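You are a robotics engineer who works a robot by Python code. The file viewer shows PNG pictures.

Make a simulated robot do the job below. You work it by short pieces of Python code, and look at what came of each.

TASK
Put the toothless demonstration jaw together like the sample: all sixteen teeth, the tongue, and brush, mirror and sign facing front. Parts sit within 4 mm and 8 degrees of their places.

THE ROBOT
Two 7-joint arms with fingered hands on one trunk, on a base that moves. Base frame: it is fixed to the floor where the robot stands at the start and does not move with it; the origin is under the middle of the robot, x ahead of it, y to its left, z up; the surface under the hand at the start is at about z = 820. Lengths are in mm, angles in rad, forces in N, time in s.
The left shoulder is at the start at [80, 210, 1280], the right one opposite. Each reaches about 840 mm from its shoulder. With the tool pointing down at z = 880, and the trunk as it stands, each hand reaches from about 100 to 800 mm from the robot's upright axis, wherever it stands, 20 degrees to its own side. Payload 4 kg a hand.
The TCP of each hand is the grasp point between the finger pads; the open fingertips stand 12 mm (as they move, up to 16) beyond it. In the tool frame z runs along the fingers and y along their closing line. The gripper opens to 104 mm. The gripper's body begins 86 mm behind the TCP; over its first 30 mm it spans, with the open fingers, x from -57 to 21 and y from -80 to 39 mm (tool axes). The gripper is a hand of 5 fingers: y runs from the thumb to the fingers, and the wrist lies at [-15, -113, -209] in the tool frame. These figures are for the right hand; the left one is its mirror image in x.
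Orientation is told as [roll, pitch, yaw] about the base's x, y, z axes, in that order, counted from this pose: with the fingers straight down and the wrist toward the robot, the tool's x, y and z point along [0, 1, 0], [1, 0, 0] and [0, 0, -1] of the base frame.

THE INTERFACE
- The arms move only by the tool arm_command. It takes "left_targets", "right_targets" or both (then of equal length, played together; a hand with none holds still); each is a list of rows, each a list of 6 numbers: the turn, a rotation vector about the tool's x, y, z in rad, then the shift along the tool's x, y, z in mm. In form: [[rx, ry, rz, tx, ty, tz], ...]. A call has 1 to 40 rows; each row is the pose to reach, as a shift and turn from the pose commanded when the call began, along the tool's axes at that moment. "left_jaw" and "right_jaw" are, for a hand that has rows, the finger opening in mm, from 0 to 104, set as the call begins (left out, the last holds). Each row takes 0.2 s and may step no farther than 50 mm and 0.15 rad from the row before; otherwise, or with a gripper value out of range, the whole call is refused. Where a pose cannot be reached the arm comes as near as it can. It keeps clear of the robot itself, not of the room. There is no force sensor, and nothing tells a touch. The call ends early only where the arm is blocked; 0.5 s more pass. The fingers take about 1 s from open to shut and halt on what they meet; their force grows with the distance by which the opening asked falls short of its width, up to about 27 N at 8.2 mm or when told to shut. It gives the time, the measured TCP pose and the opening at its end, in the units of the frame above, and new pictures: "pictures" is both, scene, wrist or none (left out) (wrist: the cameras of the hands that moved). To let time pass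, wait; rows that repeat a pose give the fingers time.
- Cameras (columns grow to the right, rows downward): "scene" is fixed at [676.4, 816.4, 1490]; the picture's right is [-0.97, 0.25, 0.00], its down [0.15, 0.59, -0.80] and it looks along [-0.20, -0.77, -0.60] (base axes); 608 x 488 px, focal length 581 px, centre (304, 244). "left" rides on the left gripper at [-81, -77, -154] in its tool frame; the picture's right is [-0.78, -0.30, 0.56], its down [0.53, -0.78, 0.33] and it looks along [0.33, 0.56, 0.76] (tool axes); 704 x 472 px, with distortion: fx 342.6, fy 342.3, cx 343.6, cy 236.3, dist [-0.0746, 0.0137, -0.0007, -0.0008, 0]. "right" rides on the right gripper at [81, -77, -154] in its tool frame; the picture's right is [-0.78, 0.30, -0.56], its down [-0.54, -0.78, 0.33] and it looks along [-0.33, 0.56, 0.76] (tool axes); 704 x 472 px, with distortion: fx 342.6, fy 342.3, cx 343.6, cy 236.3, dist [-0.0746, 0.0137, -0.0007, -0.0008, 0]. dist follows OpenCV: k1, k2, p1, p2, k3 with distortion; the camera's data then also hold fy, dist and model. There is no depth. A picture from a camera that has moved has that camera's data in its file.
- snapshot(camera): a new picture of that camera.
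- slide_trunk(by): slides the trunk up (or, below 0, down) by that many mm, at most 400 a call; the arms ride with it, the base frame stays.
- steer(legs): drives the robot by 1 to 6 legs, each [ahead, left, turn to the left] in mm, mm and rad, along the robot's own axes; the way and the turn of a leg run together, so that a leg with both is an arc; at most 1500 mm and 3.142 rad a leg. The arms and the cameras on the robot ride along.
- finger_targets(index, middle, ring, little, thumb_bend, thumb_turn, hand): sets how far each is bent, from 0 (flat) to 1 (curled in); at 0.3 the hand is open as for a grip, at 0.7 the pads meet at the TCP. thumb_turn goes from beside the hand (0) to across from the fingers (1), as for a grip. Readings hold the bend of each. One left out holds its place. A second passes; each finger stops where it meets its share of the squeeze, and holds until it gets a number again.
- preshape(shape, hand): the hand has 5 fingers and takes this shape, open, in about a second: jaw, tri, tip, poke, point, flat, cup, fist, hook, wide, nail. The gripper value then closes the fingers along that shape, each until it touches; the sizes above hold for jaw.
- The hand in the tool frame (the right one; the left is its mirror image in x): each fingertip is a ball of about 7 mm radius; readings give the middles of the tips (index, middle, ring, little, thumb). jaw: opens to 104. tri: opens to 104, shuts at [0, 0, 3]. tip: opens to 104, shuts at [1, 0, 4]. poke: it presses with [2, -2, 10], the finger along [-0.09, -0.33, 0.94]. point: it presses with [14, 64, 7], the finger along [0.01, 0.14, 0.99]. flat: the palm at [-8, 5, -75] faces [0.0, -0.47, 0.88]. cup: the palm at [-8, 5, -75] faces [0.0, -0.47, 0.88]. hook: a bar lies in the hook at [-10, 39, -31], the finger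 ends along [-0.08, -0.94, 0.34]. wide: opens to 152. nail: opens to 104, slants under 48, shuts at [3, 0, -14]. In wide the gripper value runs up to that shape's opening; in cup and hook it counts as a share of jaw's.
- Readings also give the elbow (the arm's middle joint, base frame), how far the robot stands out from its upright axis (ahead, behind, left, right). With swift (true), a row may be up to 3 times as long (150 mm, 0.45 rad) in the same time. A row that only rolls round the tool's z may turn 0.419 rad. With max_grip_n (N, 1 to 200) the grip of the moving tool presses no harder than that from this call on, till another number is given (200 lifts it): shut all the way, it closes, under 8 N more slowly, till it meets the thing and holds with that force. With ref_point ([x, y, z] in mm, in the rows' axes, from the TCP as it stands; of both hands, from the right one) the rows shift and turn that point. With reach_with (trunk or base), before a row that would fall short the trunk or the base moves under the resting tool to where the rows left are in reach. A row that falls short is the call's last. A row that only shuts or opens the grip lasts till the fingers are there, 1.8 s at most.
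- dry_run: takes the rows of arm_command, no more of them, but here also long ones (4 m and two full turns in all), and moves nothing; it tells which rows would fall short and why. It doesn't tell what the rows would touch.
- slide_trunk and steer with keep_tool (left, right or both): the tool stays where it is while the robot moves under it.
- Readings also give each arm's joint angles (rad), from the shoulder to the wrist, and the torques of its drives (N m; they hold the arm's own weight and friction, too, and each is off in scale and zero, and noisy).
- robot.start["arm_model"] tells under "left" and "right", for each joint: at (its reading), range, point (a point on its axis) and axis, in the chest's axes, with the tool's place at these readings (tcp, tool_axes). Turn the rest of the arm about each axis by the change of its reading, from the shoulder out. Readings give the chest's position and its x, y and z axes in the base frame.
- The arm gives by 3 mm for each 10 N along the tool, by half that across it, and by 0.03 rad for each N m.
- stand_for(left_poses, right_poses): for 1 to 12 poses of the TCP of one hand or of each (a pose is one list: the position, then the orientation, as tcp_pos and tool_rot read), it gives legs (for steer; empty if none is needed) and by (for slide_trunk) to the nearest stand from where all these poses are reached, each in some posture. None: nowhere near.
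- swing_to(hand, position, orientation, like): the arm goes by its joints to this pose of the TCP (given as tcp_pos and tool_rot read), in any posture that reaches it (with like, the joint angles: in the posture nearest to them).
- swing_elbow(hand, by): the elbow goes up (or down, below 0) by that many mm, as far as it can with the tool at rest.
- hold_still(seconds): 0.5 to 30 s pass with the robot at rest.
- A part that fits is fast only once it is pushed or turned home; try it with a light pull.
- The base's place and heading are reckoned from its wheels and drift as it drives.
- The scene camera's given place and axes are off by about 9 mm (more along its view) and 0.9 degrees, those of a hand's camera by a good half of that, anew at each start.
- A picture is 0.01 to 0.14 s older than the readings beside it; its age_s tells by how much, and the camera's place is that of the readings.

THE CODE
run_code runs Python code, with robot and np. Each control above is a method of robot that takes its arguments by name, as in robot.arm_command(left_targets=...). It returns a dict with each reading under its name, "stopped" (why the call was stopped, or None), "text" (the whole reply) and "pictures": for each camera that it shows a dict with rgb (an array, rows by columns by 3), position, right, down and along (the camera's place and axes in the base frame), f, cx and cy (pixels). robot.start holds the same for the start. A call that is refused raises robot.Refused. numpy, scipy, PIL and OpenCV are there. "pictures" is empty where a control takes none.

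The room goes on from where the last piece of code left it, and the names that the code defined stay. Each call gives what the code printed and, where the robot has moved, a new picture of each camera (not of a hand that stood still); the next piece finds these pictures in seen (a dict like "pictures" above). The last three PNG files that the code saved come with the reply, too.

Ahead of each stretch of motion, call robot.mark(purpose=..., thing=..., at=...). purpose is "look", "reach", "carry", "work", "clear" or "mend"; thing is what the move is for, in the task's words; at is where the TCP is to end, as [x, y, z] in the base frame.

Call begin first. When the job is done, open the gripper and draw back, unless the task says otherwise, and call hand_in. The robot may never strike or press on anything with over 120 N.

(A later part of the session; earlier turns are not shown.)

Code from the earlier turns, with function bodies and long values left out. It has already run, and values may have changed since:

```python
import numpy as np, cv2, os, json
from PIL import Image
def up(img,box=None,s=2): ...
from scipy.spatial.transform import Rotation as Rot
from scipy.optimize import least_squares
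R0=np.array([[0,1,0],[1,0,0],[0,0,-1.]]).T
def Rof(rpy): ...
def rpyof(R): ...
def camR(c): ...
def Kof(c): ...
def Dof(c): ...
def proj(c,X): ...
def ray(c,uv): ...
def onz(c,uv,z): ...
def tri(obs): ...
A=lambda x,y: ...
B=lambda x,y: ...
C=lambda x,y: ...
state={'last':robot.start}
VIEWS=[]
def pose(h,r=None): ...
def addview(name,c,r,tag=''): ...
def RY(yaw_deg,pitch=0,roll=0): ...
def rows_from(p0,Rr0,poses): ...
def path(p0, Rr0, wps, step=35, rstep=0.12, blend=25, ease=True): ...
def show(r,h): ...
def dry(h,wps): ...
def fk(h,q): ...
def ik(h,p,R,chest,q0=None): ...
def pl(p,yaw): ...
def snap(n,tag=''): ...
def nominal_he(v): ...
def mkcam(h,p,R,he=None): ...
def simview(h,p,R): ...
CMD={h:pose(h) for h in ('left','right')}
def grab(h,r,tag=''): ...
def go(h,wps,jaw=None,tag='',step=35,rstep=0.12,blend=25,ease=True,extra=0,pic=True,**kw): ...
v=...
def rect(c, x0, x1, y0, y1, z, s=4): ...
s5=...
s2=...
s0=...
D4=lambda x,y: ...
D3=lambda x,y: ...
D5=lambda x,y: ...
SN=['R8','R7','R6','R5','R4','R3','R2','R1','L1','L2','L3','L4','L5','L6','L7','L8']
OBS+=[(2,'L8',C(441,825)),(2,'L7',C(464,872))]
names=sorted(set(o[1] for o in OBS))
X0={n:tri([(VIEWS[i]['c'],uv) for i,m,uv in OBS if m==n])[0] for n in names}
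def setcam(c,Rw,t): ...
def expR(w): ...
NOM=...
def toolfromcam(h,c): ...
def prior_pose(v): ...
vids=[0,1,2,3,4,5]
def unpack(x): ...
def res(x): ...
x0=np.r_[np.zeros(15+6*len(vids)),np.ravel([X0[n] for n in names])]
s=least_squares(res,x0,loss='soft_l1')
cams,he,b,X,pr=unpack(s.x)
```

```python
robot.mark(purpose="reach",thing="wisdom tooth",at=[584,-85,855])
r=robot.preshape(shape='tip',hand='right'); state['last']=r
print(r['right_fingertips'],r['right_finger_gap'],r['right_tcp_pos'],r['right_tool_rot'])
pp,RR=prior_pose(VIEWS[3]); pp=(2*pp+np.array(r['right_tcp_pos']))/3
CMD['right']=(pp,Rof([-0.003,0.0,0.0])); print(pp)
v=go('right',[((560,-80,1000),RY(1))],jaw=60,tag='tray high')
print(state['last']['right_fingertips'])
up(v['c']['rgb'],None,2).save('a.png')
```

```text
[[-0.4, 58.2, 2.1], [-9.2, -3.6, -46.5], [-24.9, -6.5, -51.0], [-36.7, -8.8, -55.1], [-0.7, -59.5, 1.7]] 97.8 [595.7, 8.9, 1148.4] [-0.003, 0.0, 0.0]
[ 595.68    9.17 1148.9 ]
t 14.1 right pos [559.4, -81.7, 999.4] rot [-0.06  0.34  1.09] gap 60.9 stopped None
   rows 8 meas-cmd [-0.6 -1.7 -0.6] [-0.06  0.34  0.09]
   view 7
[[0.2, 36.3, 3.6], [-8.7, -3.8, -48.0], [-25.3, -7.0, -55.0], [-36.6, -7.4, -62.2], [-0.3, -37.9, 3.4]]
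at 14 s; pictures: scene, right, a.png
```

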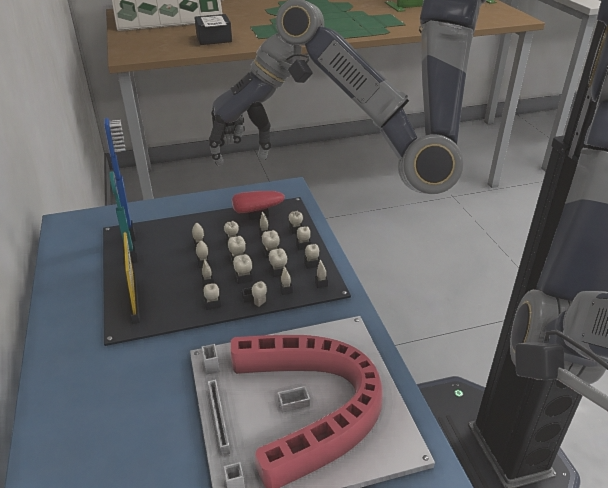

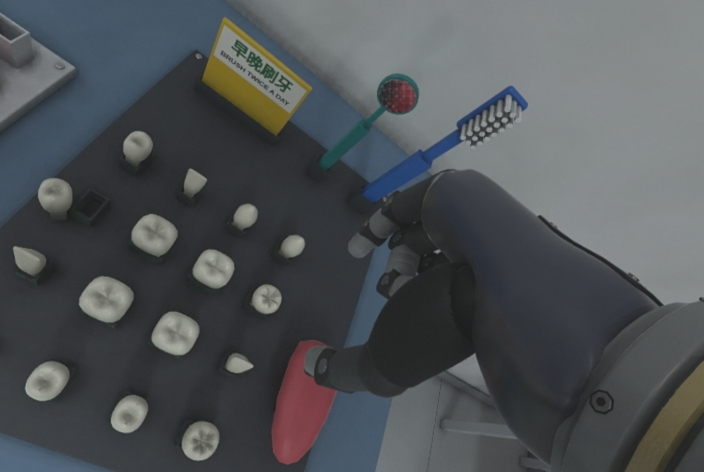

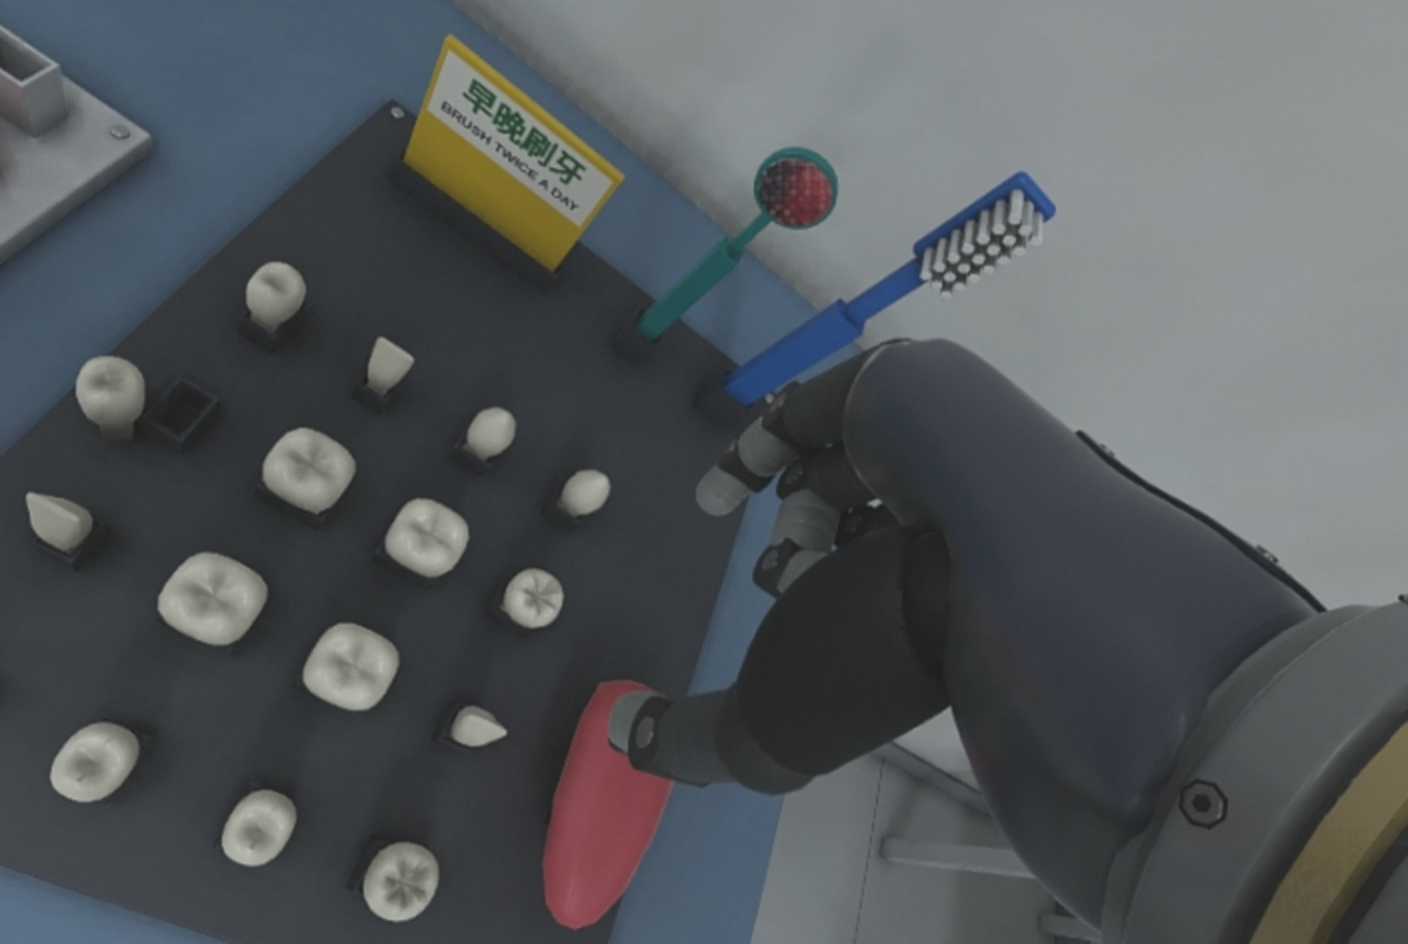

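```python
T7=dict(P1=(276,280),I1=(398,350),C1=(500,420),C2=(600,482),Pl=(110,375),M1=(311,465),M2=(431,537),W1=(538,600),I2=(50,503),M3=(211,598),M4=(354,669),I3=(494,724),P2=(88,766),P3=(257,835),W2=(405,887))
T1=dict(P1=(383,328),I1=(508,393),C1=(620,467),C2=(727,533),Pl=(222,419),M1=(421,508),M2=(545,581),W1=(660,649),I2=(175,535),M3=(325,628),M4=(464,701),I3=(600,760),P2=(218,764),P3=(368,838),W2=(510,904),I4=(45,672))
T0=dict(P1=(455,560),I1=(437,480),C1=(425,422),C2=(412,369),Pl=(600,553),M1=(548,476),M2=(531,420),W1=(514,373),I2=(677,500),M3=(655,458),M4=(633,403),I3=(610,338),P2=(758,442),P3=(733,388),W2=(708,343),I4=(783,482))
for n in T1:
    OBS+=[(1,n,B(*T1[n])),(0,n,A(*T0[n]))]
    if n in T7: OBS.append((7,n,D5(*T7[n])))
for n,p in dict(tFL=(398,113),jFR=(120,132),sTL=(449,36),sTR=(623,176)).items(): OBS.append((7,n,D5(*p)))
names=sorted(set(o[1] for o in OBS))
X0={n:X.get(n,tri([(VIEWS[i]['c'],uv) for i,m,uv in OBS if m==n])[0]) for n in names}
vids=[0,1,2,3,4,5,7]
x0=np.r_[s.x[:15+36],np.zeros(6),np.ravel([X0[n] for n in names])]
s=least_squares(res,x0,loss='soft_l1',max_nfev=30)
cams,he,b,X,pr=unpack(s.x)
print('he',s.x[:12],'base',b); print(s.x[15:15+42].reshape(-1,6))
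for n in names:
    if n not in SN[1:-1]: print(n,X[n])
print('rms',np.sqrt(np.mean((res(s.x)[:2*len(OBS)]*.4)**2)))
CAM=dict(cams); HE=dict(he)
up(VIEWS[0]['c2']['rgb'],(180,180,340,320),8).save('a.png')
up(VIEWS[7]['c']['rgb'],(0,120,160,300),7).save('b.png')
```

```text
he [ -1.75   2.72  -1.32  -4.25  -2.66 -12.67   1.65  -4.93   0.47   3.15   1.41   0.13] base [-1.21 -3.13  1.  ]
[[ -2.33  -4.88 -11.2   -2.52  -3.31  -5.78]
 [ -0.    -0.11   0.05   0.12   0.75  -0.3 ]
 [ -0.03   0.05   0.11  -0.93  -0.6    0.58]
 [  0.13  -0.09   0.11  -0.23  -0.16  -1.23]
 [  0.03   0.04   0.17  -0.35  -0.18   0.27]
 [  0.12  -0.13  -0.24   0.88   0.85  -0.09]
 [ -0.26   0.28  -0.18   0.15  -0.44   1.87]]
C1 [644.85 -21.93 871.09]
C2 [646.61 -77.55 871.53]
I1 [645.19  32.79 870.78]
I2 [520.46  87.   872.97]
I3 [524.99 -82.86 870.4 ]
I4 [458.22  86.28 872.49]
L8 [610.6  413.72 861.32]
M1 [582.93  31.87 860.2 ]
M2 [583.5  -24.37 859.58]
M3 [520.4   30.71 859.86]
M4 [521.72 -26.02 859.52]
P1 [644.79  90.85 861.01]
P2 [458.34  29.66 859.25]
P3 [459.2  -26.97 859.09]
Pl [570.68 106.93 862.8 ]
R8 [614.38 229.45 861.25]
W1 [585.21 -80.58 855.8 ]
W2 [461.42 -83.26 855.94]
jFL [678.9  450.02 826.94]
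jFR [683.52 196.04 826.9 ]
jNL [424.89 444.33 826.92]
jNR [430.12 190.35 826.96]
sTL [766.11  97.14 925.88]
sTR [767.95  -2.31 925.91]
tFL [810.91 125.57 821.56]
tFR [ 817.01 -178.14  821.52]
tNL [426.37 117.14 821.52]
tNR [ 433.69 -186.77  821.53]
rms 0.31880564190189437
at 14 s; pictures: a.png, b.png
```

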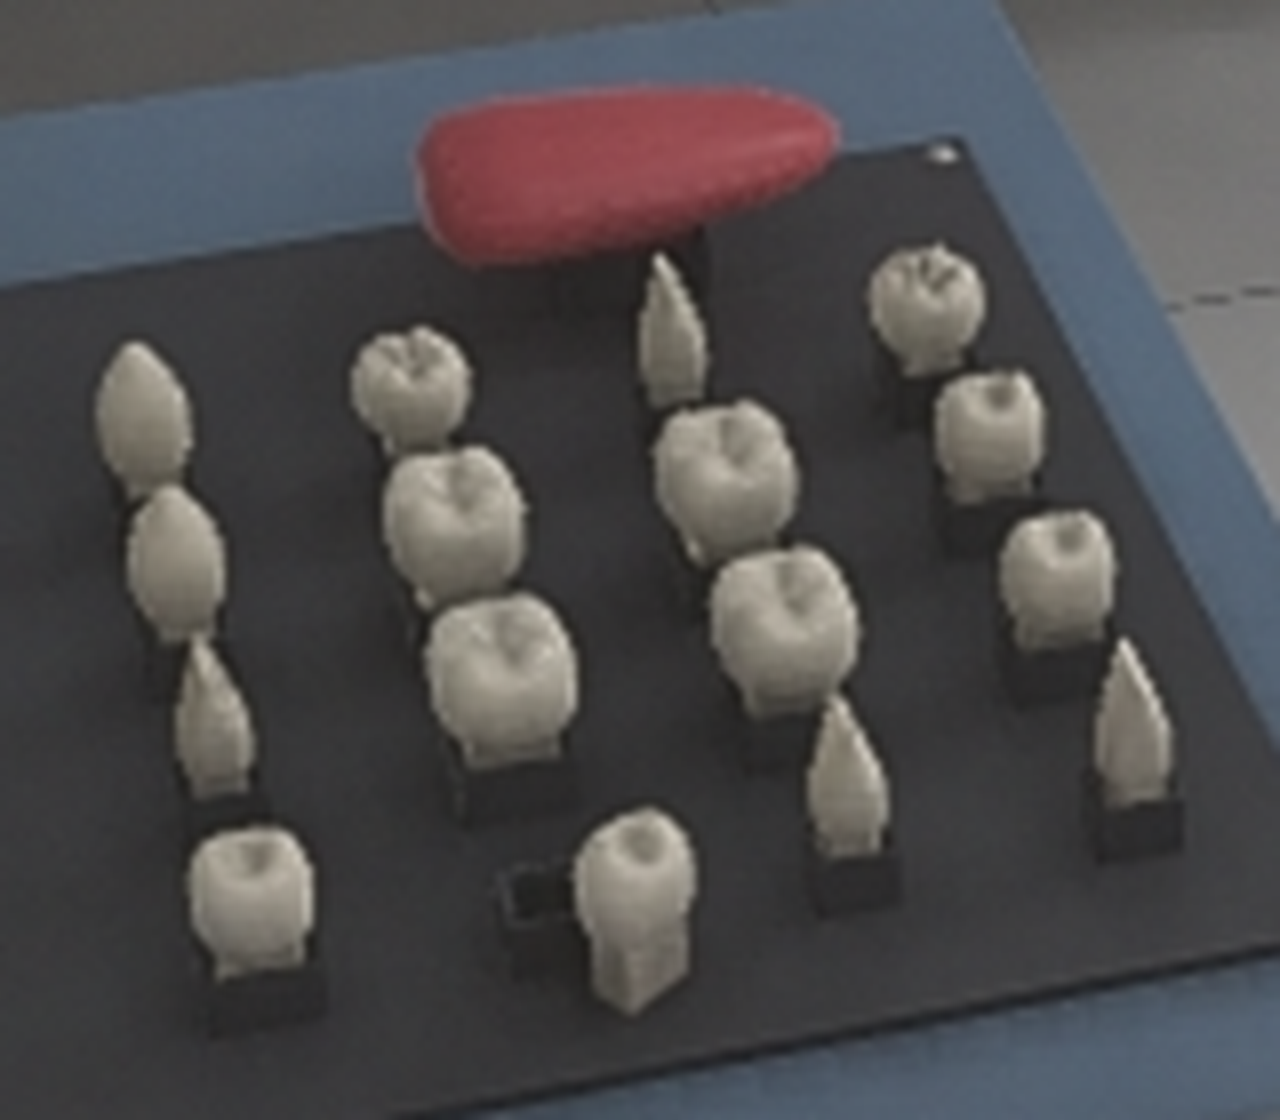

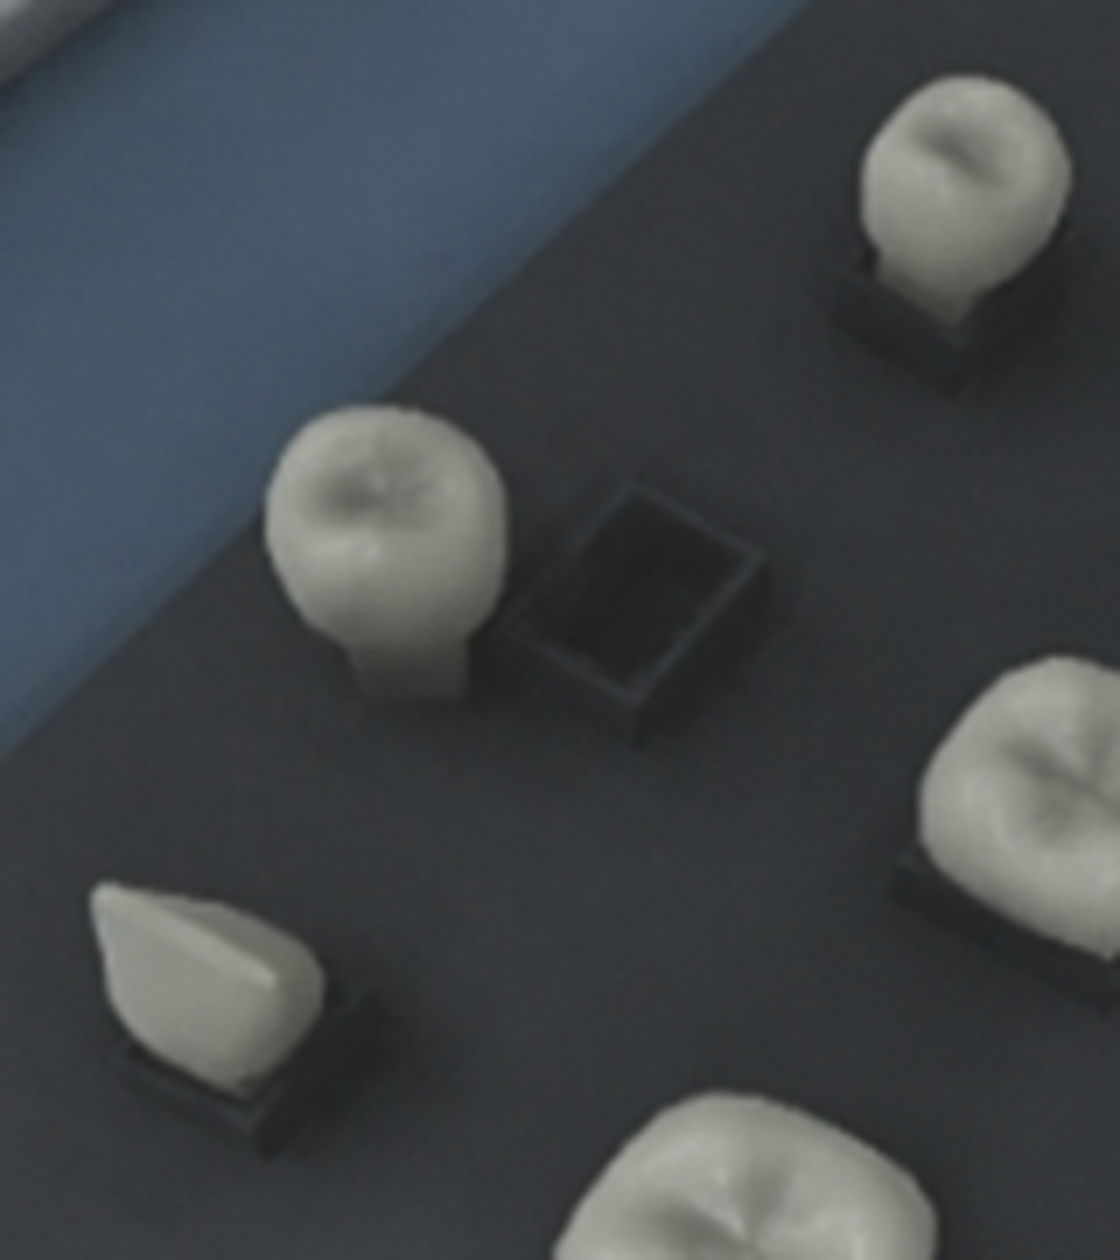

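```python
v=go('right',[((585,-81,886),RY(1.2))],jaw=38,tag='pre W1')
print(state['last']['right_fingertips'])
up(v['c']['rgb'],None,2).save('a.png')
up(v['c']['rgb'],(220,220,420,400),6).save('b.png')
```

```text
t 17.7 right pos [583.7, -80.4, 883.3] rot [-0.06  0.34  1.09] gap 36.5 stopped None
   rows 6 meas-cmd [-1.3  0.6 -2.7] [-0.06  0.34 -0.11]
   view 8
[[-0.6, 26.6, 3.6], [-8.7, -3.8, -48.0], [-25.3, -7.0, -55.0], [-36.6, -7.4, -62.2], [-0.2, -26.9, 3.3]]
at 18 s; pictures: scene, right, a.png, b.png
```

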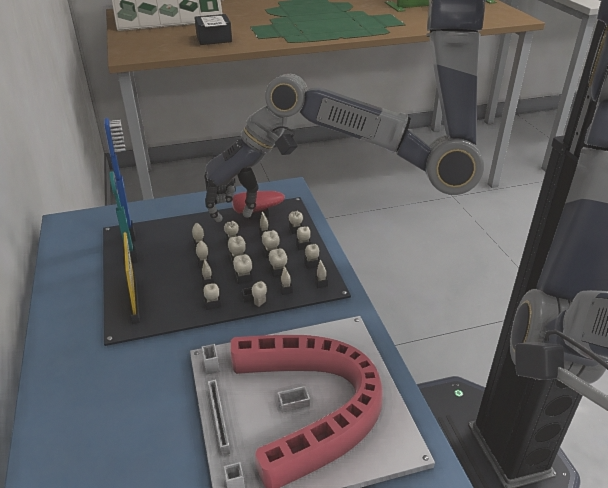

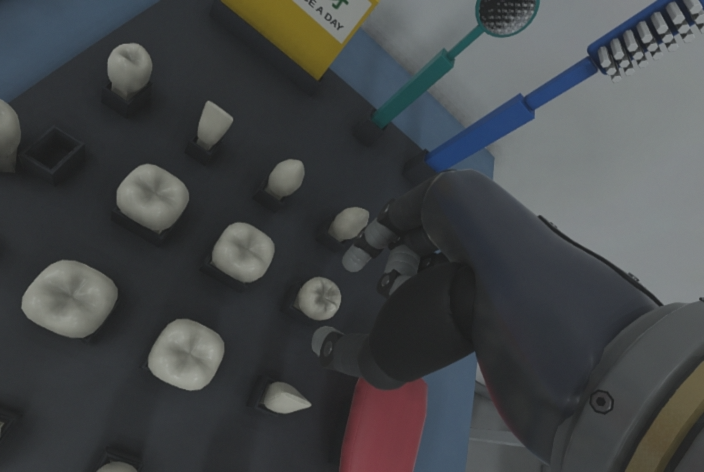

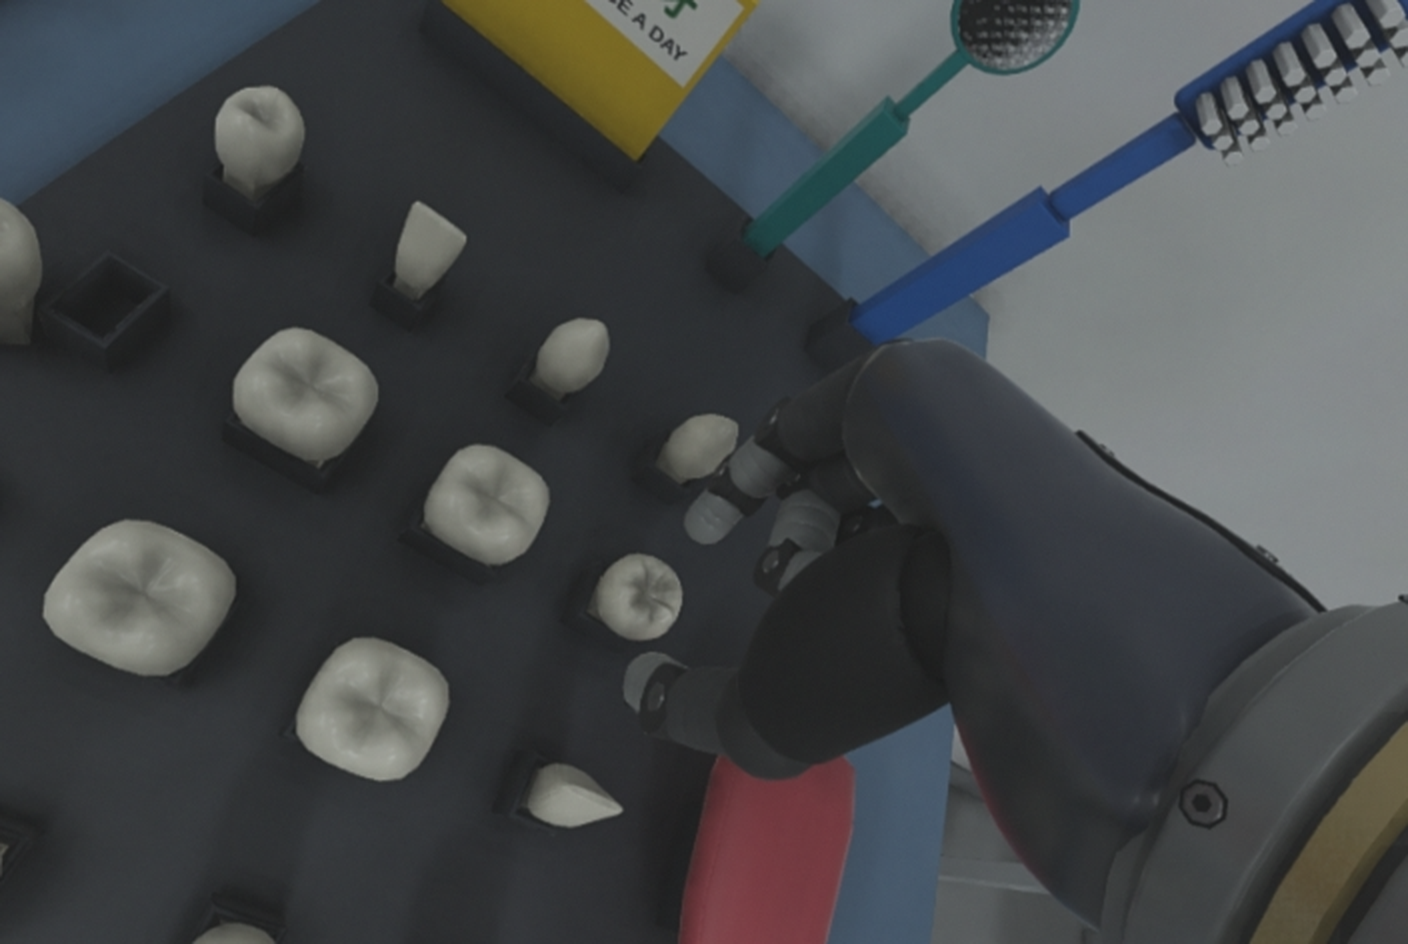

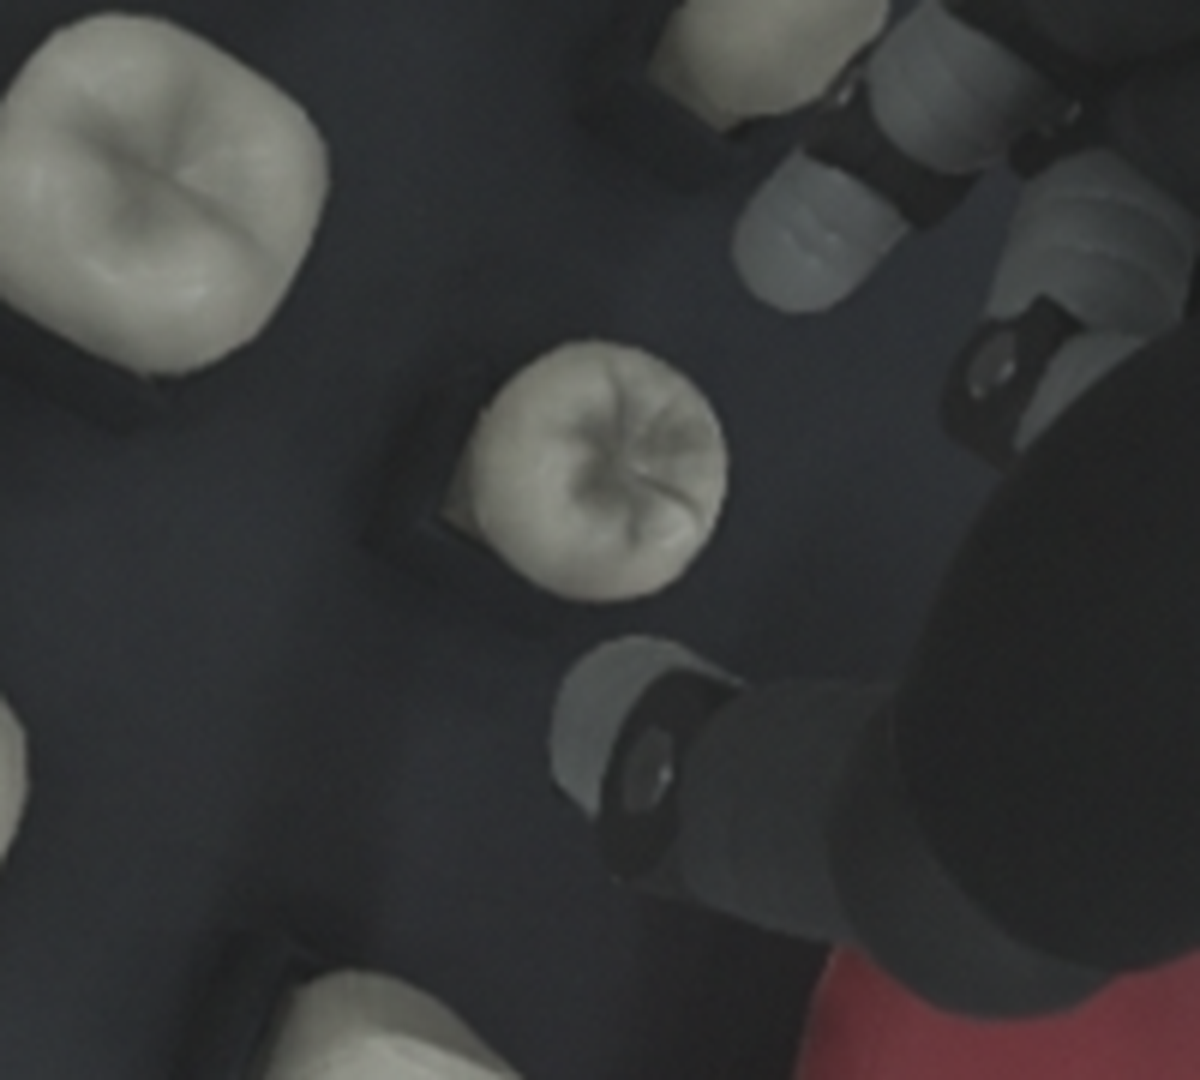

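```python
lib=r'''
from scipy.ndimage import map_coordinates, gaussian_filter1d
from scipy.interpolate import PchipInterpolator
from scipy.spatial import ConvexHull
import time
PAR={}; PRI={}
def setp(k,val,sig=None,mean=None):
    PAR[k]=np.array(val,float).ravel().copy()
    PRI[k]=(np.array(val if mean is None else mean,float).ravel().copy(),np.broadcast_to(np.array(1e3 if sig is None else sig,float),PAR[k].shape).copy())
def Rz(a): c,s=np.cos(a),np.sin(a); return np.array([[c,-s,0],[s,c,0],[0,0,1.]])
def fproj(c,Rw,t,X):
    Y=(X-t)@Rw; z=np.maximum(Y[:,2],1e-3); x=Y[:,0]/z; y=Y[:,1]/z
    if 'dist' in c:
        k1,k2,p1,p2,k3=c['dist']; r2=x*x+y*y; d=1+k1*r2+k2*r2*r2
        x,y=x*d+2*p1*x*y+p2*(r2+2*x*x),y*d+p1*(r2+2*y*y)+2*p2*x*y
    return np.stack([c['f']*x+c['cx'],c.get('fy',c['f'])*y+c['cy']],1)+PP
PP=np.array([0.,0.])
def toolpose(i,P=None):
    P=P or PAR; v=VIEWS[i]; d=P['v%d'%i]
    if 'pp' not in v: v['pp']=prior_pose(v)
    p,R=v['pp']; p=p+d[:3]; R=expR(d[3:]/1000)@R
    if v['tag']=='start': b=P['base']; Z=Rz(b[2]/1000); p=Z@p+[b[0],b[1],0]; R=Z@R
    return p,R
def heof(h,P=None):
    P=P or PAR; d=P['he_'+h]; return expR(d[3:]/1000)@NOM[h][0],NOM[h][1]+d[:3]
def campose(i,P=None):
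    P=P or PAR; v=VIEWS[i]
    if v['cam']=='scene':
        d=P['scene']; return expR(d[3:]/1000)@camR(VIEWS[0]['c']),VIEWS[0]['c']['position']+d[:3]
    p,R=toolpose(i,P); Rc,tc=heof(v['cam'],P); return R@Rc,p+R@tc
def cam(i): Rw,t=campose(i); return setcam(VIEWS[i]['c'],Rw,t)
def vdeps(i):
    v=VIEWS[i]
    if v['cam']=='scene': return ['scene']
    return ['v%d'%i,'he_'+v['cam']]+(['base'] if v['tag']=='start' else [])
def ensure(i):
    if VIEWS[i]['cam']!='scene' and 'v%d'%i not in PAR: setp('v%d'%i,np.zeros(6),[.6,.6,.6,1.5,1.5,1.5])
def chan(i,ch):
    v=VIEWS[i]; k='ch_'+ch
    if k not in v:
        f=v['c']['rgb'].astype(np.float32); R_,G_,B_=f[...,0],f[...,1],f[...,2]
        v[k]={'L':.3*R_+.59*G_+.11*B_,'R':R_,'B':B_,'G':G_,'RG':R_-G_}[ch]
    return v[k]
def findedge(img,uv,n,pol,rng,minc):
    # pol=+1: gets brighter along n
    ts=np.arange(-rng-2,rng+2.01,.25); tg=np.c_[-n[:,1],n[:,0]]; pr=0
    for o in (-.7,0,.7):
        q=uv[:,None,:]+ts[None,:,None]*n[:,None,:]+o*tg[:,None,:]
        pr=pr+map_coordinates(img,[q[...,1],q[...,0]],order=1,mode='nearest')/3
    g=gaussian_filter1d(pr,2.2,axis=1,order=1,mode='nearest')*4
    g=np.abs(g) if np.ndim(pol)==0 and pol==0 else g*np.reshape(pol,(-1,1))
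    gw=g*np.exp(-.5*(ts/(1.5*rng))**2)
    k=8+np.argmax(gw[:,8:-8],1); r=np.arange(len(k))
    for _ in range(2):
        k=np.where(g[r,k+1]>g[r,k],k+1,np.where(g[r,k-1]>g[r,k],k-1,k))
    a,b,c=g[r,k-1],g[r,k],g[r,k+1]; den=a-2*b+c
    off=ts[k]+.25*np.clip(.5*(a-c)/np.where(den<-1e-6,den,-1e-6),-1,1)
    H,W=img.shape
    ok=(b>minc)&(b>=a)&(b>=c)&(uv[:,0]>3)&(uv[:,0]<W-4)&(uv[:,1]>3)&(uv[:,1]<H-4)
    return off,ok,b
def colorat(i,uv):
    im=VIEWS[i]['c']['rgb']; return np.stack([map_coordinates(im[...,k].astype(np.float32),[uv[:,1],uv[:,0]],order=1,mode='nearest') for k in range(3)],1)
# ---------- jaw
KIND=dict(zip('12345678','IICPPMMW'))
def sockpose(n,P=None):
    P=P or PAR; k=int(n[1])-1; u,w,ph=P['sock'][3*k:3*k+3]; sg=1 if n[0]=='L' else -1
    j=P['jaw']; return Rz(j[3])@np.array([u,sg*w,0])+j[:3], j[3]-sg*ph   # centre, yaw of the across-arch axis
def rectpts(c,yaw,hx,hy,fx,fy):
    fx=np.array(fx); fy=np.array(fy); ox=np.ones(len(fx)); oy=np.ones(len(fy))
    p=np.r_[np.c_[hx*oy,hy*fy],np.c_[-hx*oy,hy*fy],np.c_[hx*fx,hy*ox],np.c_[hx*fx,-hy*ox]]
    n=np.r_[np.c_[oy,0*oy],np.c_[-oy,0*oy],np.c_[0*ox,ox],np.c_[0*ox,-ox]]
    Z=Rz(yaw)[:,:2]; return p@Z.T+c,n@Z.T
F4=[-.6,-.2,.2,.6]; FL=np.linspace(-.95,.95,24)
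def g_sock(n):
    def f(P):
        c,y=sockpose(n,P); k='ICPMW'.index(KIND[n[1]]); hb,ha=P['ssize'][2*k:2*k+2]
        return rectpts(c,y,hb,ha,F4,F4)
    return f
def jawpt(P,u,w,dz): j=P['jaw']; return Rz(j[3])@np.array([u,w,dz])+j[:3]
def g_plate(P):
    q=P['jplate']; return rectpts(jawpt(P,q[0],0,q[1]),P['jaw'][3],q[2],q[3],FL,FL)
def g_hold(n,inner):
    def f(P):
        q=P['h_'+n]; w=P['wall'][0]*(0 if inner else 1)
        return rectpts(jawpt(P,*q[:3]),P['jaw'][3],q[3]+w,q[4]+w,F4 if q[3]>6 else [-.3,.3],F4 if q[4]<20 else np.linspace(-.9,.9,10))
    return f
def g_tray(P):
    q=P['tray']; p,n=rectpts(q[:3],q[3],q[4],q[5],FL,FL); return np.r_[p,p-[0,0,P['trayt'][0]]],np.r_[n,n]
# ---------- teeth: local x across the arch (b), y along the arch (a), z up from the peg's foot
LV=np.array([0,.1,.25,.42,.6,.76,.89,1.]); LF=np.r_[np.linspace(0,.85,22),np.linspace(.87,1,8)]
from scipy.interpolate import CubicSpline
WL=CubicSpline(LV,np.eye(len(LV)),bc_type='natural')(LF)
TH=np.linspace(0,2*np.pi,64,endpoint=False)
_sc={}
def shape(k,P=None):
    P=P or PAR; q=P['sh_'+k]; key=(k,q.tobytes(),P['pegh'].tobytes())
    if key in _sc: return _sc[key]
    if len(_sc)>400: _sc.clear()
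    H,e,pb,pa=q[:4]; b=WL@q[4:12]; a=WL@q[12:20]; h0=P['pegh'][0]; z=h0+(H-h0)*LF
    c,s=np.cos(TH),np.sin(TH); r=(np.abs(c)**e+np.abs(s)**e)**(-1/e)
    V=np.stack([b[:,None]*r*c,a[:,None]*r*s,z[:,None]+0*c],-1).reshape(-1,3)
    G=np.array([[sx*pb,sy*pa,zz] for zz in (0,h0) for sx,sy in ((1,1),(-1,1),(-1,-1),(1,-1))])
    _sc[key]=(V,G); return V,G
def objpose(n,P=None,i=None):
    P=P or PAR; q=P['o_'+n]; R=expR([q[4],q[5],0])@Rz(q[3]); p=q[:3].copy()
    if n.startswith('@'):   # held: pose in the tool frame (axes as base at yaw 0)
        pt,Rt=toolpose(i,P); M=Rt@R0.T; return pt+M@p,M@R
    if n in ONTRAY: p[2]+=P['tray'][2]
    return p,R
ONTRAY=set()
def kindof(n): return n.lstrip('@')[0]
def inpoly(poly,pts,m=0):
    poly=poly.astype(np.float32); return np.array([cv2.pointPolygonTest(poly,(float(x),float(y)),True)>-m for x,y in pts],bool)
MEAS={}
def addm(i,key,fn,deps,uv,n,sig):
    if len(uv): MEAS[(i,key)]=dict(i=i,fn=fn,deps=list(dict.fromkeys(deps+vdeps(i))),uv=uv,n=n,sig=sig)
    else: MEAS.pop((i,key),None)
def handmask(i):
    v=VIEWS[i]
    if 'hm' in v: return v['hm']
    H,W=v['c']['rgb'].shape[:2]; m=np.zeros((H,W),np.uint8)
    if v['cam']!='scene':
        h=v['cam']; Rc,tc=heof(h); t=v['tips']; q=fproj(v['c'],Rc,tc,t)
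        body=np.array([(704,298),(660,300),(545,212),(470,166),(425,170),(415,215),(385,240),(372,290),(368,330),(400,370),(470,365),(490,420),(550,472),(704,472)],float)
        kn=np.array([(425,200),(400,335)],float); dd=np.array([(385,200),(350,375)],float)
        if h=='left':
            for a in (body,kn,dd): a[:,0]=690-a[:,0]; a[:,1]+=12
        cv2.fillPoly(m,[body.astype(np.int32)],1)
        I=lambda p:(int(p[0]),int(p[1]))
        cv2.line(m,I(kn[0]),I(q[0]),1,34 if v.get('tight') else 44); cv2.line(m,I(kn[1]),I(q[4]),1,36 if v.get('tight') else 56)
        cv2.circle(m,I(kn[1]*.7+q[4]*.3),48,1,-1)
        for k in (1,2,3): cv2.line(m,I(kn[0]),I(q[k]),1,50)
    v['hm']=m; return m
def free(i,uv):
    m=handmask(i); H,W=m.shape; x=np.clip(np.nan_to_num(uv[:,0]).round().astype(int),0,W-1); y=np.clip(np.nan_to_num(uv[:,1]).round().astype(int),0,H-1); return m[y,x]==0
def infov(Rw,t,X):
    Y=(X-t)@Rw; return (Y[:,2]>30)&(np.hypot(Y[:,0],Y[:,1])<1.5*Y[:,2])
def m_edges(i,key,g,deps,ch,pol,rng,minc,sig=.3,sel=None,check=None,occ=()):
    c=VIEWS[i]['c']; Rw,t=campose(i); X,N=g(PAR); idx=np.where(infov(Rw,t,X)&(sel(X,N,t) if sel else True))[0]
    if len(idx)==0: MEAS.pop((i,key),None); return
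    X,N=X[idx],N[idx]; uv=fproj(c,Rw,t,X); T=np.cross([0,0,1.],N)
    tg=fproj(c,Rw,t,X+.5*T)-uv; n=np.c_[tg[:,1],-tg[:,0]]; n/=np.linalg.norm(n,axis=1,keepdims=True)+1e-9
    n*=np.sign(((fproj(c,Rw,t,X+.5*N)-uv)*n).sum(1))[:,None]
    off,ok,_=findedge(chan(i,ch),uv,n,pol,rng,minc); e=uv+n*off[:,None]; ok&=free(i,e)
    if check is not None: ok&=check(colorat(i,e-2*n),colorat(i,e+2*n))
    for o in occ: ok&=~inpoly(o,e,2.5)
    idx=idx[ok]; addm(i,key,lambda P,idx=idx:g(P)[0][idx],deps,e[ok],n[ok],sig)
ispink=lambda c:(c[:,0]>1.22*c[:,1])
isblue=lambda c:(c[:,2]>1.25*c[:,0])
def toothhull(i,n):
    c=VIEWS[i]['c']; Rw,t=campose(i); V,G=shape(kindof(n)); p,R=objpose(n,i=i)
    W=np.r_[V[::3],G]@R.T+p
    if not infov(Rw,t,W).all(): return None
    uv=fproj(c,Rw,t,W); return uv[ConvexHull(uv).vertices]
def m_tooth(i,n,rng,others=(),pegz=13,sig=.3,ch='L',minc=6,usepeg=True):
    c=VIEWS[i]['c']; Rw,t=campose(i); k=kindof(n); V,G=shape(k); p,R=objpose(n,i=i); W=V@R.T+p
    if not infov(Rw,t,W).all(): MEAS.pop((i,n),None); return
    uv=fproj(c,Rw,t,W); hull=uv[ConvexHull(uv).vertices]
    per=np.linalg.norm(hull-np.roll(hull,1,0),axis=1).sum(); nn=int(np.clip(per/4,14,44))
    ang=np.linspace(0,2*np.pi,nn,endpoint=False)+.05; n2=np.c_[np.cos(ang),np.sin(ang)]
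    sup=uv@n2.T; w=np.exp((sup-sup.max(0))/.08); w[w<.02]=0; w/=w.sum(0)
    used=np.where(w.sum(1)>0)[0]; Wt=w[used].T; q=Wt@uv[used]
    gq=fproj(c,Rw,t,G@R.T+p); gh=gq[ConvexHull(gq).vertices]; keep=~inpoly(gh,q,1.5)
    GW=np.zeros((0,8)); ng=np.zeros((0,2))
    if usepeg:
        hv=list(ConvexHull(gq).vertices); rows=[]; ns=[]
        for a,b in zip(hv,hv[1:]+hv[:1]):
            d=gq[b]-gq[a]; L=np.linalg.norm(d); m=max(int(L/2.5),1); nr=np.array([d[1],-d[0]])/L
            if nr@(gq[a]-gq.mean(0))<0: nr=-nr
            for f in (np.arange(m)+.5)/m:
                if min(f,1-f)*L<1.2: continue
                r_=np.zeros(8); r_[a]=1-f; r_[b]=f
                if r_@G[:,2]>=pegz and r_@G[:,2]<G[4,2]-.5: rows.append(r_); ns.append(nr)
        if rows:
            GW=np.array(rows); ng=np.array(ns); kk=~inpoly(hull,GW@gq,1.5); GW=GW[kk]; ng=ng[kk]
    Wt=Wt[keep]; q=np.r_[q[keep],GW@gq]; n2=np.r_[n2[keep],ng]
    if len(q)==0: MEAS.pop((i,n),None); return
    off,ok,st=findedge(chan(i,ch),q,n2,-1,rng,minc); e=q+n2*off[:,None]; ok&=free(i,e)
    ci=colorat(i,e-2*n2); ok&=(ci[:,0]>.97*ci[:,2])&(ci[:,0]<1.35*ci[:,1])
    for o in others: ok&=~inpoly(o,e,2.5)
    Wt=Wt[ok[:len(Wt)]]; GW=GW[ok[len(ok)-len(GW):]] if len(GW) else GW
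    def fn(P):
        V,G=shape(k,P); p,R=objpose(n,P,i); return np.r_[Wt@V[used],GW@G]@R.T+p
    addm(i,n,fn,['o_'+n,'sh_'+k,'pegh']+(['tray'] if n in ONTRAY else []),e[ok],n2[ok],sig)
def m_teeth(i,ns,rng,**kw):
    hs={n:toothhull(i,n) for n in ns}; hs={n:h for n,h in hs.items() if h is not None}
    for n in hs:
        oth=[h for m,h in hs.items() if m!=n and np.linalg.norm(h.mean(0)-hs[n].mean(0))<130]
        m_tooth(i,n,rng,oth,**{**dict(pegz=13 if n in ONTRAY and n!='Pl' else 0),**kw})
    return list(hs.values())
def m_point(i,key,fn,deps,uv,sig):
    addm(i,key,lambda P:np.repeat(fn(P)[None],2,0),deps,np.array([uv,uv],float),np.eye(2),sig)
def resid(m,P,cp=None):
    Rw,t=cp or campose(m['i'],P)
    return ((fproj(VIEWS[m['i']]['c'],Rw,t,m['fn'](P))-m['uv'])*m['n']).sum(1)/m['sig']
D2=np.array([[1/(LV[k]-LV[k-1]),-1/(LV[k]-LV[k-1])-1/(LV[k+1]-LV[k]),1/(LV[k+1]-LV[k])] for k in range(1,7)])
def solve(keys,ms=None,iters=4,verbose=False):
    ms=[m for m in (ms if ms is not None else MEAS.values()) if any(d in keys for d in m['deps'])]
    ofs={}; N=0
    for k in keys: ofs[k]=N; N+=len(PAR[k])
    for it in range(iters):
        Hs=np.zeros((N,N)); g=np.zeros(N); allr=[]
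        for k in keys:
            sl=slice(ofs[k],ofs[k]+len(PAR[k])); mu,sg=PRI[k]
            Hs[sl,sl]+=np.diag(1/sg**2); g[sl]+=(PAR[k]-mu)/sg**2
            if k.startswith('sh_'):
                for o in (4,12):
                    for j in range(6):
                        row=np.zeros(N); row[ofs[k]+o+j:ofs[k]+o+j+3]=D2[j]/6
                        Hs+=np.outer(row,row); g+=row*(D2[j]/6@(PAR[k]-mu)[o+j:o+j+3])
        for m in ms:
            cp=campose(m['i'],PAR); X=m['fn'](PAR); c=VIEWS[m['i']]['c']
            r=resid(m,PAR,cp); w=1/(1+(r/2)**2); cols=[]; J=[]; vd=vdeps(m['i'])
            for k in m['deps']:
                if k not in ofs: continue
                for j in range(len(PAR[k])):
                    if PRI[k][1][j]<1e-5: continue
                    old=PAR[k][j]; PAR[k][j]=old+1e-4
                    J.append((resid(m,PAR,None if k in vd else cp)-r)/1e-4); PAR[k][j]=old; cols.append(ofs[k]+j)
            if not J: continue
            J=np.array(J).T; Hs[np.ix_(cols,cols)]+=J.T@(J*w[:,None]); g[cols]+=J.T@(w*r); allr.append(r*m['sig'])
        dx=-np.linalg.solve(Hs,g)
        for k in keys: PAR[k]+=dx[ofs[k]:ofs[k]+len(PAR[k])]
        allr=np.concatenate(allr) if allr else np.zeros(1)
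        if verbose: print('  it',it,len(allr),'med',np.median(np.abs(allr)).round(3),'step',np.abs(dx).max().round(3))
    Cv=np.sqrt(np.diag(np.linalg.inv(Hs)))
    return {k:Cv[ofs[k]:ofs[k]+len(PAR[k])] for k in keys},np.median(np.abs(allr)),len(allr)
def draw(i,box=None,s=2,extra=()):
    v=VIEWS[i]; H,W=v['c']['rgb'].shape[:2]; box=box or (0,0,W,H); im=np.array(up(v['c']['rgb'],box,s)); im=np.clip(im*1.3,0,255).astype(np.uint8)
    Rw,t=campose(i); f=lambda q:tuple(((np.array(q)+.5-box[:2])*s*16-8).astype(int).tolist())
    for (j,key),m in MEAS.items():
        if j!=i: continue
        for a,b in zip(fproj(v['c'],Rw,t,m['fn'](PAR)),m['uv']):
            cv2.circle(im,f(b),20,(255,0,0),-1,cv2.LINE_AA,4); cv2.circle(im,f(a),16,(0,255,0),-1,cv2.LINE_AA,4)
    for X,col in extra:
        q=fproj(v['c'],Rw,t,np.array(X,float))
        for a,b in zip(q[:-1],q[1:]): cv2.line(im,f(a),f(b),col,1,cv2.LINE_AA,4)
    return Image.fromarray(im)
'''
open('lib.py','w').write(lib); exec(lib)
xs=s.x
setp('he_left',xs[:6],[3,3,3,7,7,7],np.zeros(6)); setp('he_right',xs[6:12],[3,3,3,7,7,7],np.zeros(6))
setp('base',xs[12:15],[4,4,8],np.zeros(3)); setp('scene',xs[15:21],[9,9,12,12,12,12],np.zeros(6))
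for j,i in enumerate(vids):
    if i: ensure(i); PAR['v%d'%i][:]=xs[15+6*j:21+6*j]
ensure(8); ensure(6)
jc=np.mean([X[k] for k in('jFL','jFR','jNL','jNR')],0); jt=np.radians(1.15)
setp('jaw',[jc[0],jc[1],861.3,jt])
sk=[]
phs=[11,31,46,60,68,74,78,81]
for k in range(8):
    l=Rz(-jt)@(X['L%d'%(k+1)]-jc); r_=Rz(-jt)@(X['R%d'%(k+1)]-jc)
    sk+=[(l[0]+r_[0])/2,(l[1]-r_[1])/2,np.radians(phs[k])]
setp('sock',sk,[2,2,.1]*8); print(np.reshape(sk,(8,3)))
setp('ssize',[6.5,4.8,6.7,6.7,8.8,5.9,9.5,12,7.3,9.3],1.5)
setp('jplate',[0,-34.4,135,135],[1e-6,3,3,3])
tc_=np.mean([X[k] for k in('tFL','tFR','tNL','tNR')],0)
setp('tray',[tc_[0],tc_[1],821,np.radians(1.2),200,160],[5,5,5,.05,5,5]); setp('trayt',[3],1)
setp('pegh',[17],2)
SH0=dict(I=[50,2.3,5.2,3.6, 6,7.2,7.6,6.8,5.2,3.5,2,.7, 6,7.2,8,8.6,9,9.1,9,8.5],
 C=[50.5,2.1,5.4,5.4, 7,8.8,10.2,10.3,9,6.6,4,.8, 7,8.5,9.8,10,8.8,6.5,4,.8],
 P=[42,2.3,7.5,4.6, 8.5,10.3,11.7,12.3,12.2,11.6,10.3,7.5, 6.5,8.5,10,10.5,10.4,9.8,8.3,5],
 M=[42,2.8,8.2,10.8, 10,12.3,14,14.8,14.8,14,12.8,9.5, 12,14,15.8,16.5,16.5,15.8,14.3,11],
 W=[38,2.1,6,8, 8,10.3,12.2,13,12.9,12,10.3,7.5, 9,11,12.8,13.5,13.4,12.5,10.8,8])
for k,q in SH0.items(): setp('sh_'+k,q,[3,.4,1.5,1.5]+[2]*16)
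TEETH=list(T1.keys())
for n in TEETH:
    ONTRAY.add(n); setp('o_'+n,[X[n][0],X[n][1],0,np.radians(1.2 if n!='Pl' else 40),0,0],[5,5,1e-6,.04 if n!='Pl' else 1,1e-6,1e-6])
def m_jaw(i,rng,socks=SN,occ=(),plate=True):
    for n in socks: m_edges(i,n,g_sock(n),['jaw','sock','ssize'],'R',1,rng,4,check=lambda a,b:ispink(b),occ=occ)
    if plate: m_edges(i,'jplate',g_plate,['jaw','jplate'],'R',-1,rng,5,check=lambda a,b:~ispink(a)&~ispink(b)&~isblue(a),occ=occ)
def traysel(X,N,t):
    front=((t-X)*N).sum(1)>0; top=np.arange(len(X))<len(X)//2; return front!=top
def m_tray(i,rng,occ=()):
    m_edges(i,'tray',g_tray,['tray','trayt'],'B',1,rng,4,sel=traysel,check=lambda a,b:isblue(b)&(a.max(1)<85),occ=occ)
def measure_all(rng):
    for i in (0,1,2,3,4,5,7,8):
        hs=m_teeth(i,TEETH,rng); m_jaw(i,rng); m_tray(i,rng,hs)
t0=time.time(); measure_all(3); print(time.time()-t0)
draw(8,(0,20,420,440),3).save('a.png'); draw(2,(280,100,704,450),3).save('b.png'); draw(0,(90,180,450,488),3.5).save('c.png')
```

```text
[[-94.51   9.78   0.19]
 [-87.38  28.76   0.54]
 [-73.81  45.47   0.8 ]
 [-55.02  58.88   1.05]
 [-33.86  68.91   1.19]
 [ -6.62  77.93   1.29]
 [ 26.91  85.86   1.36]
 [ 58.14  92.15   1.41]]
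1.3404295444488525
at 18 s; pictures: a.png, b.png, c.png
```

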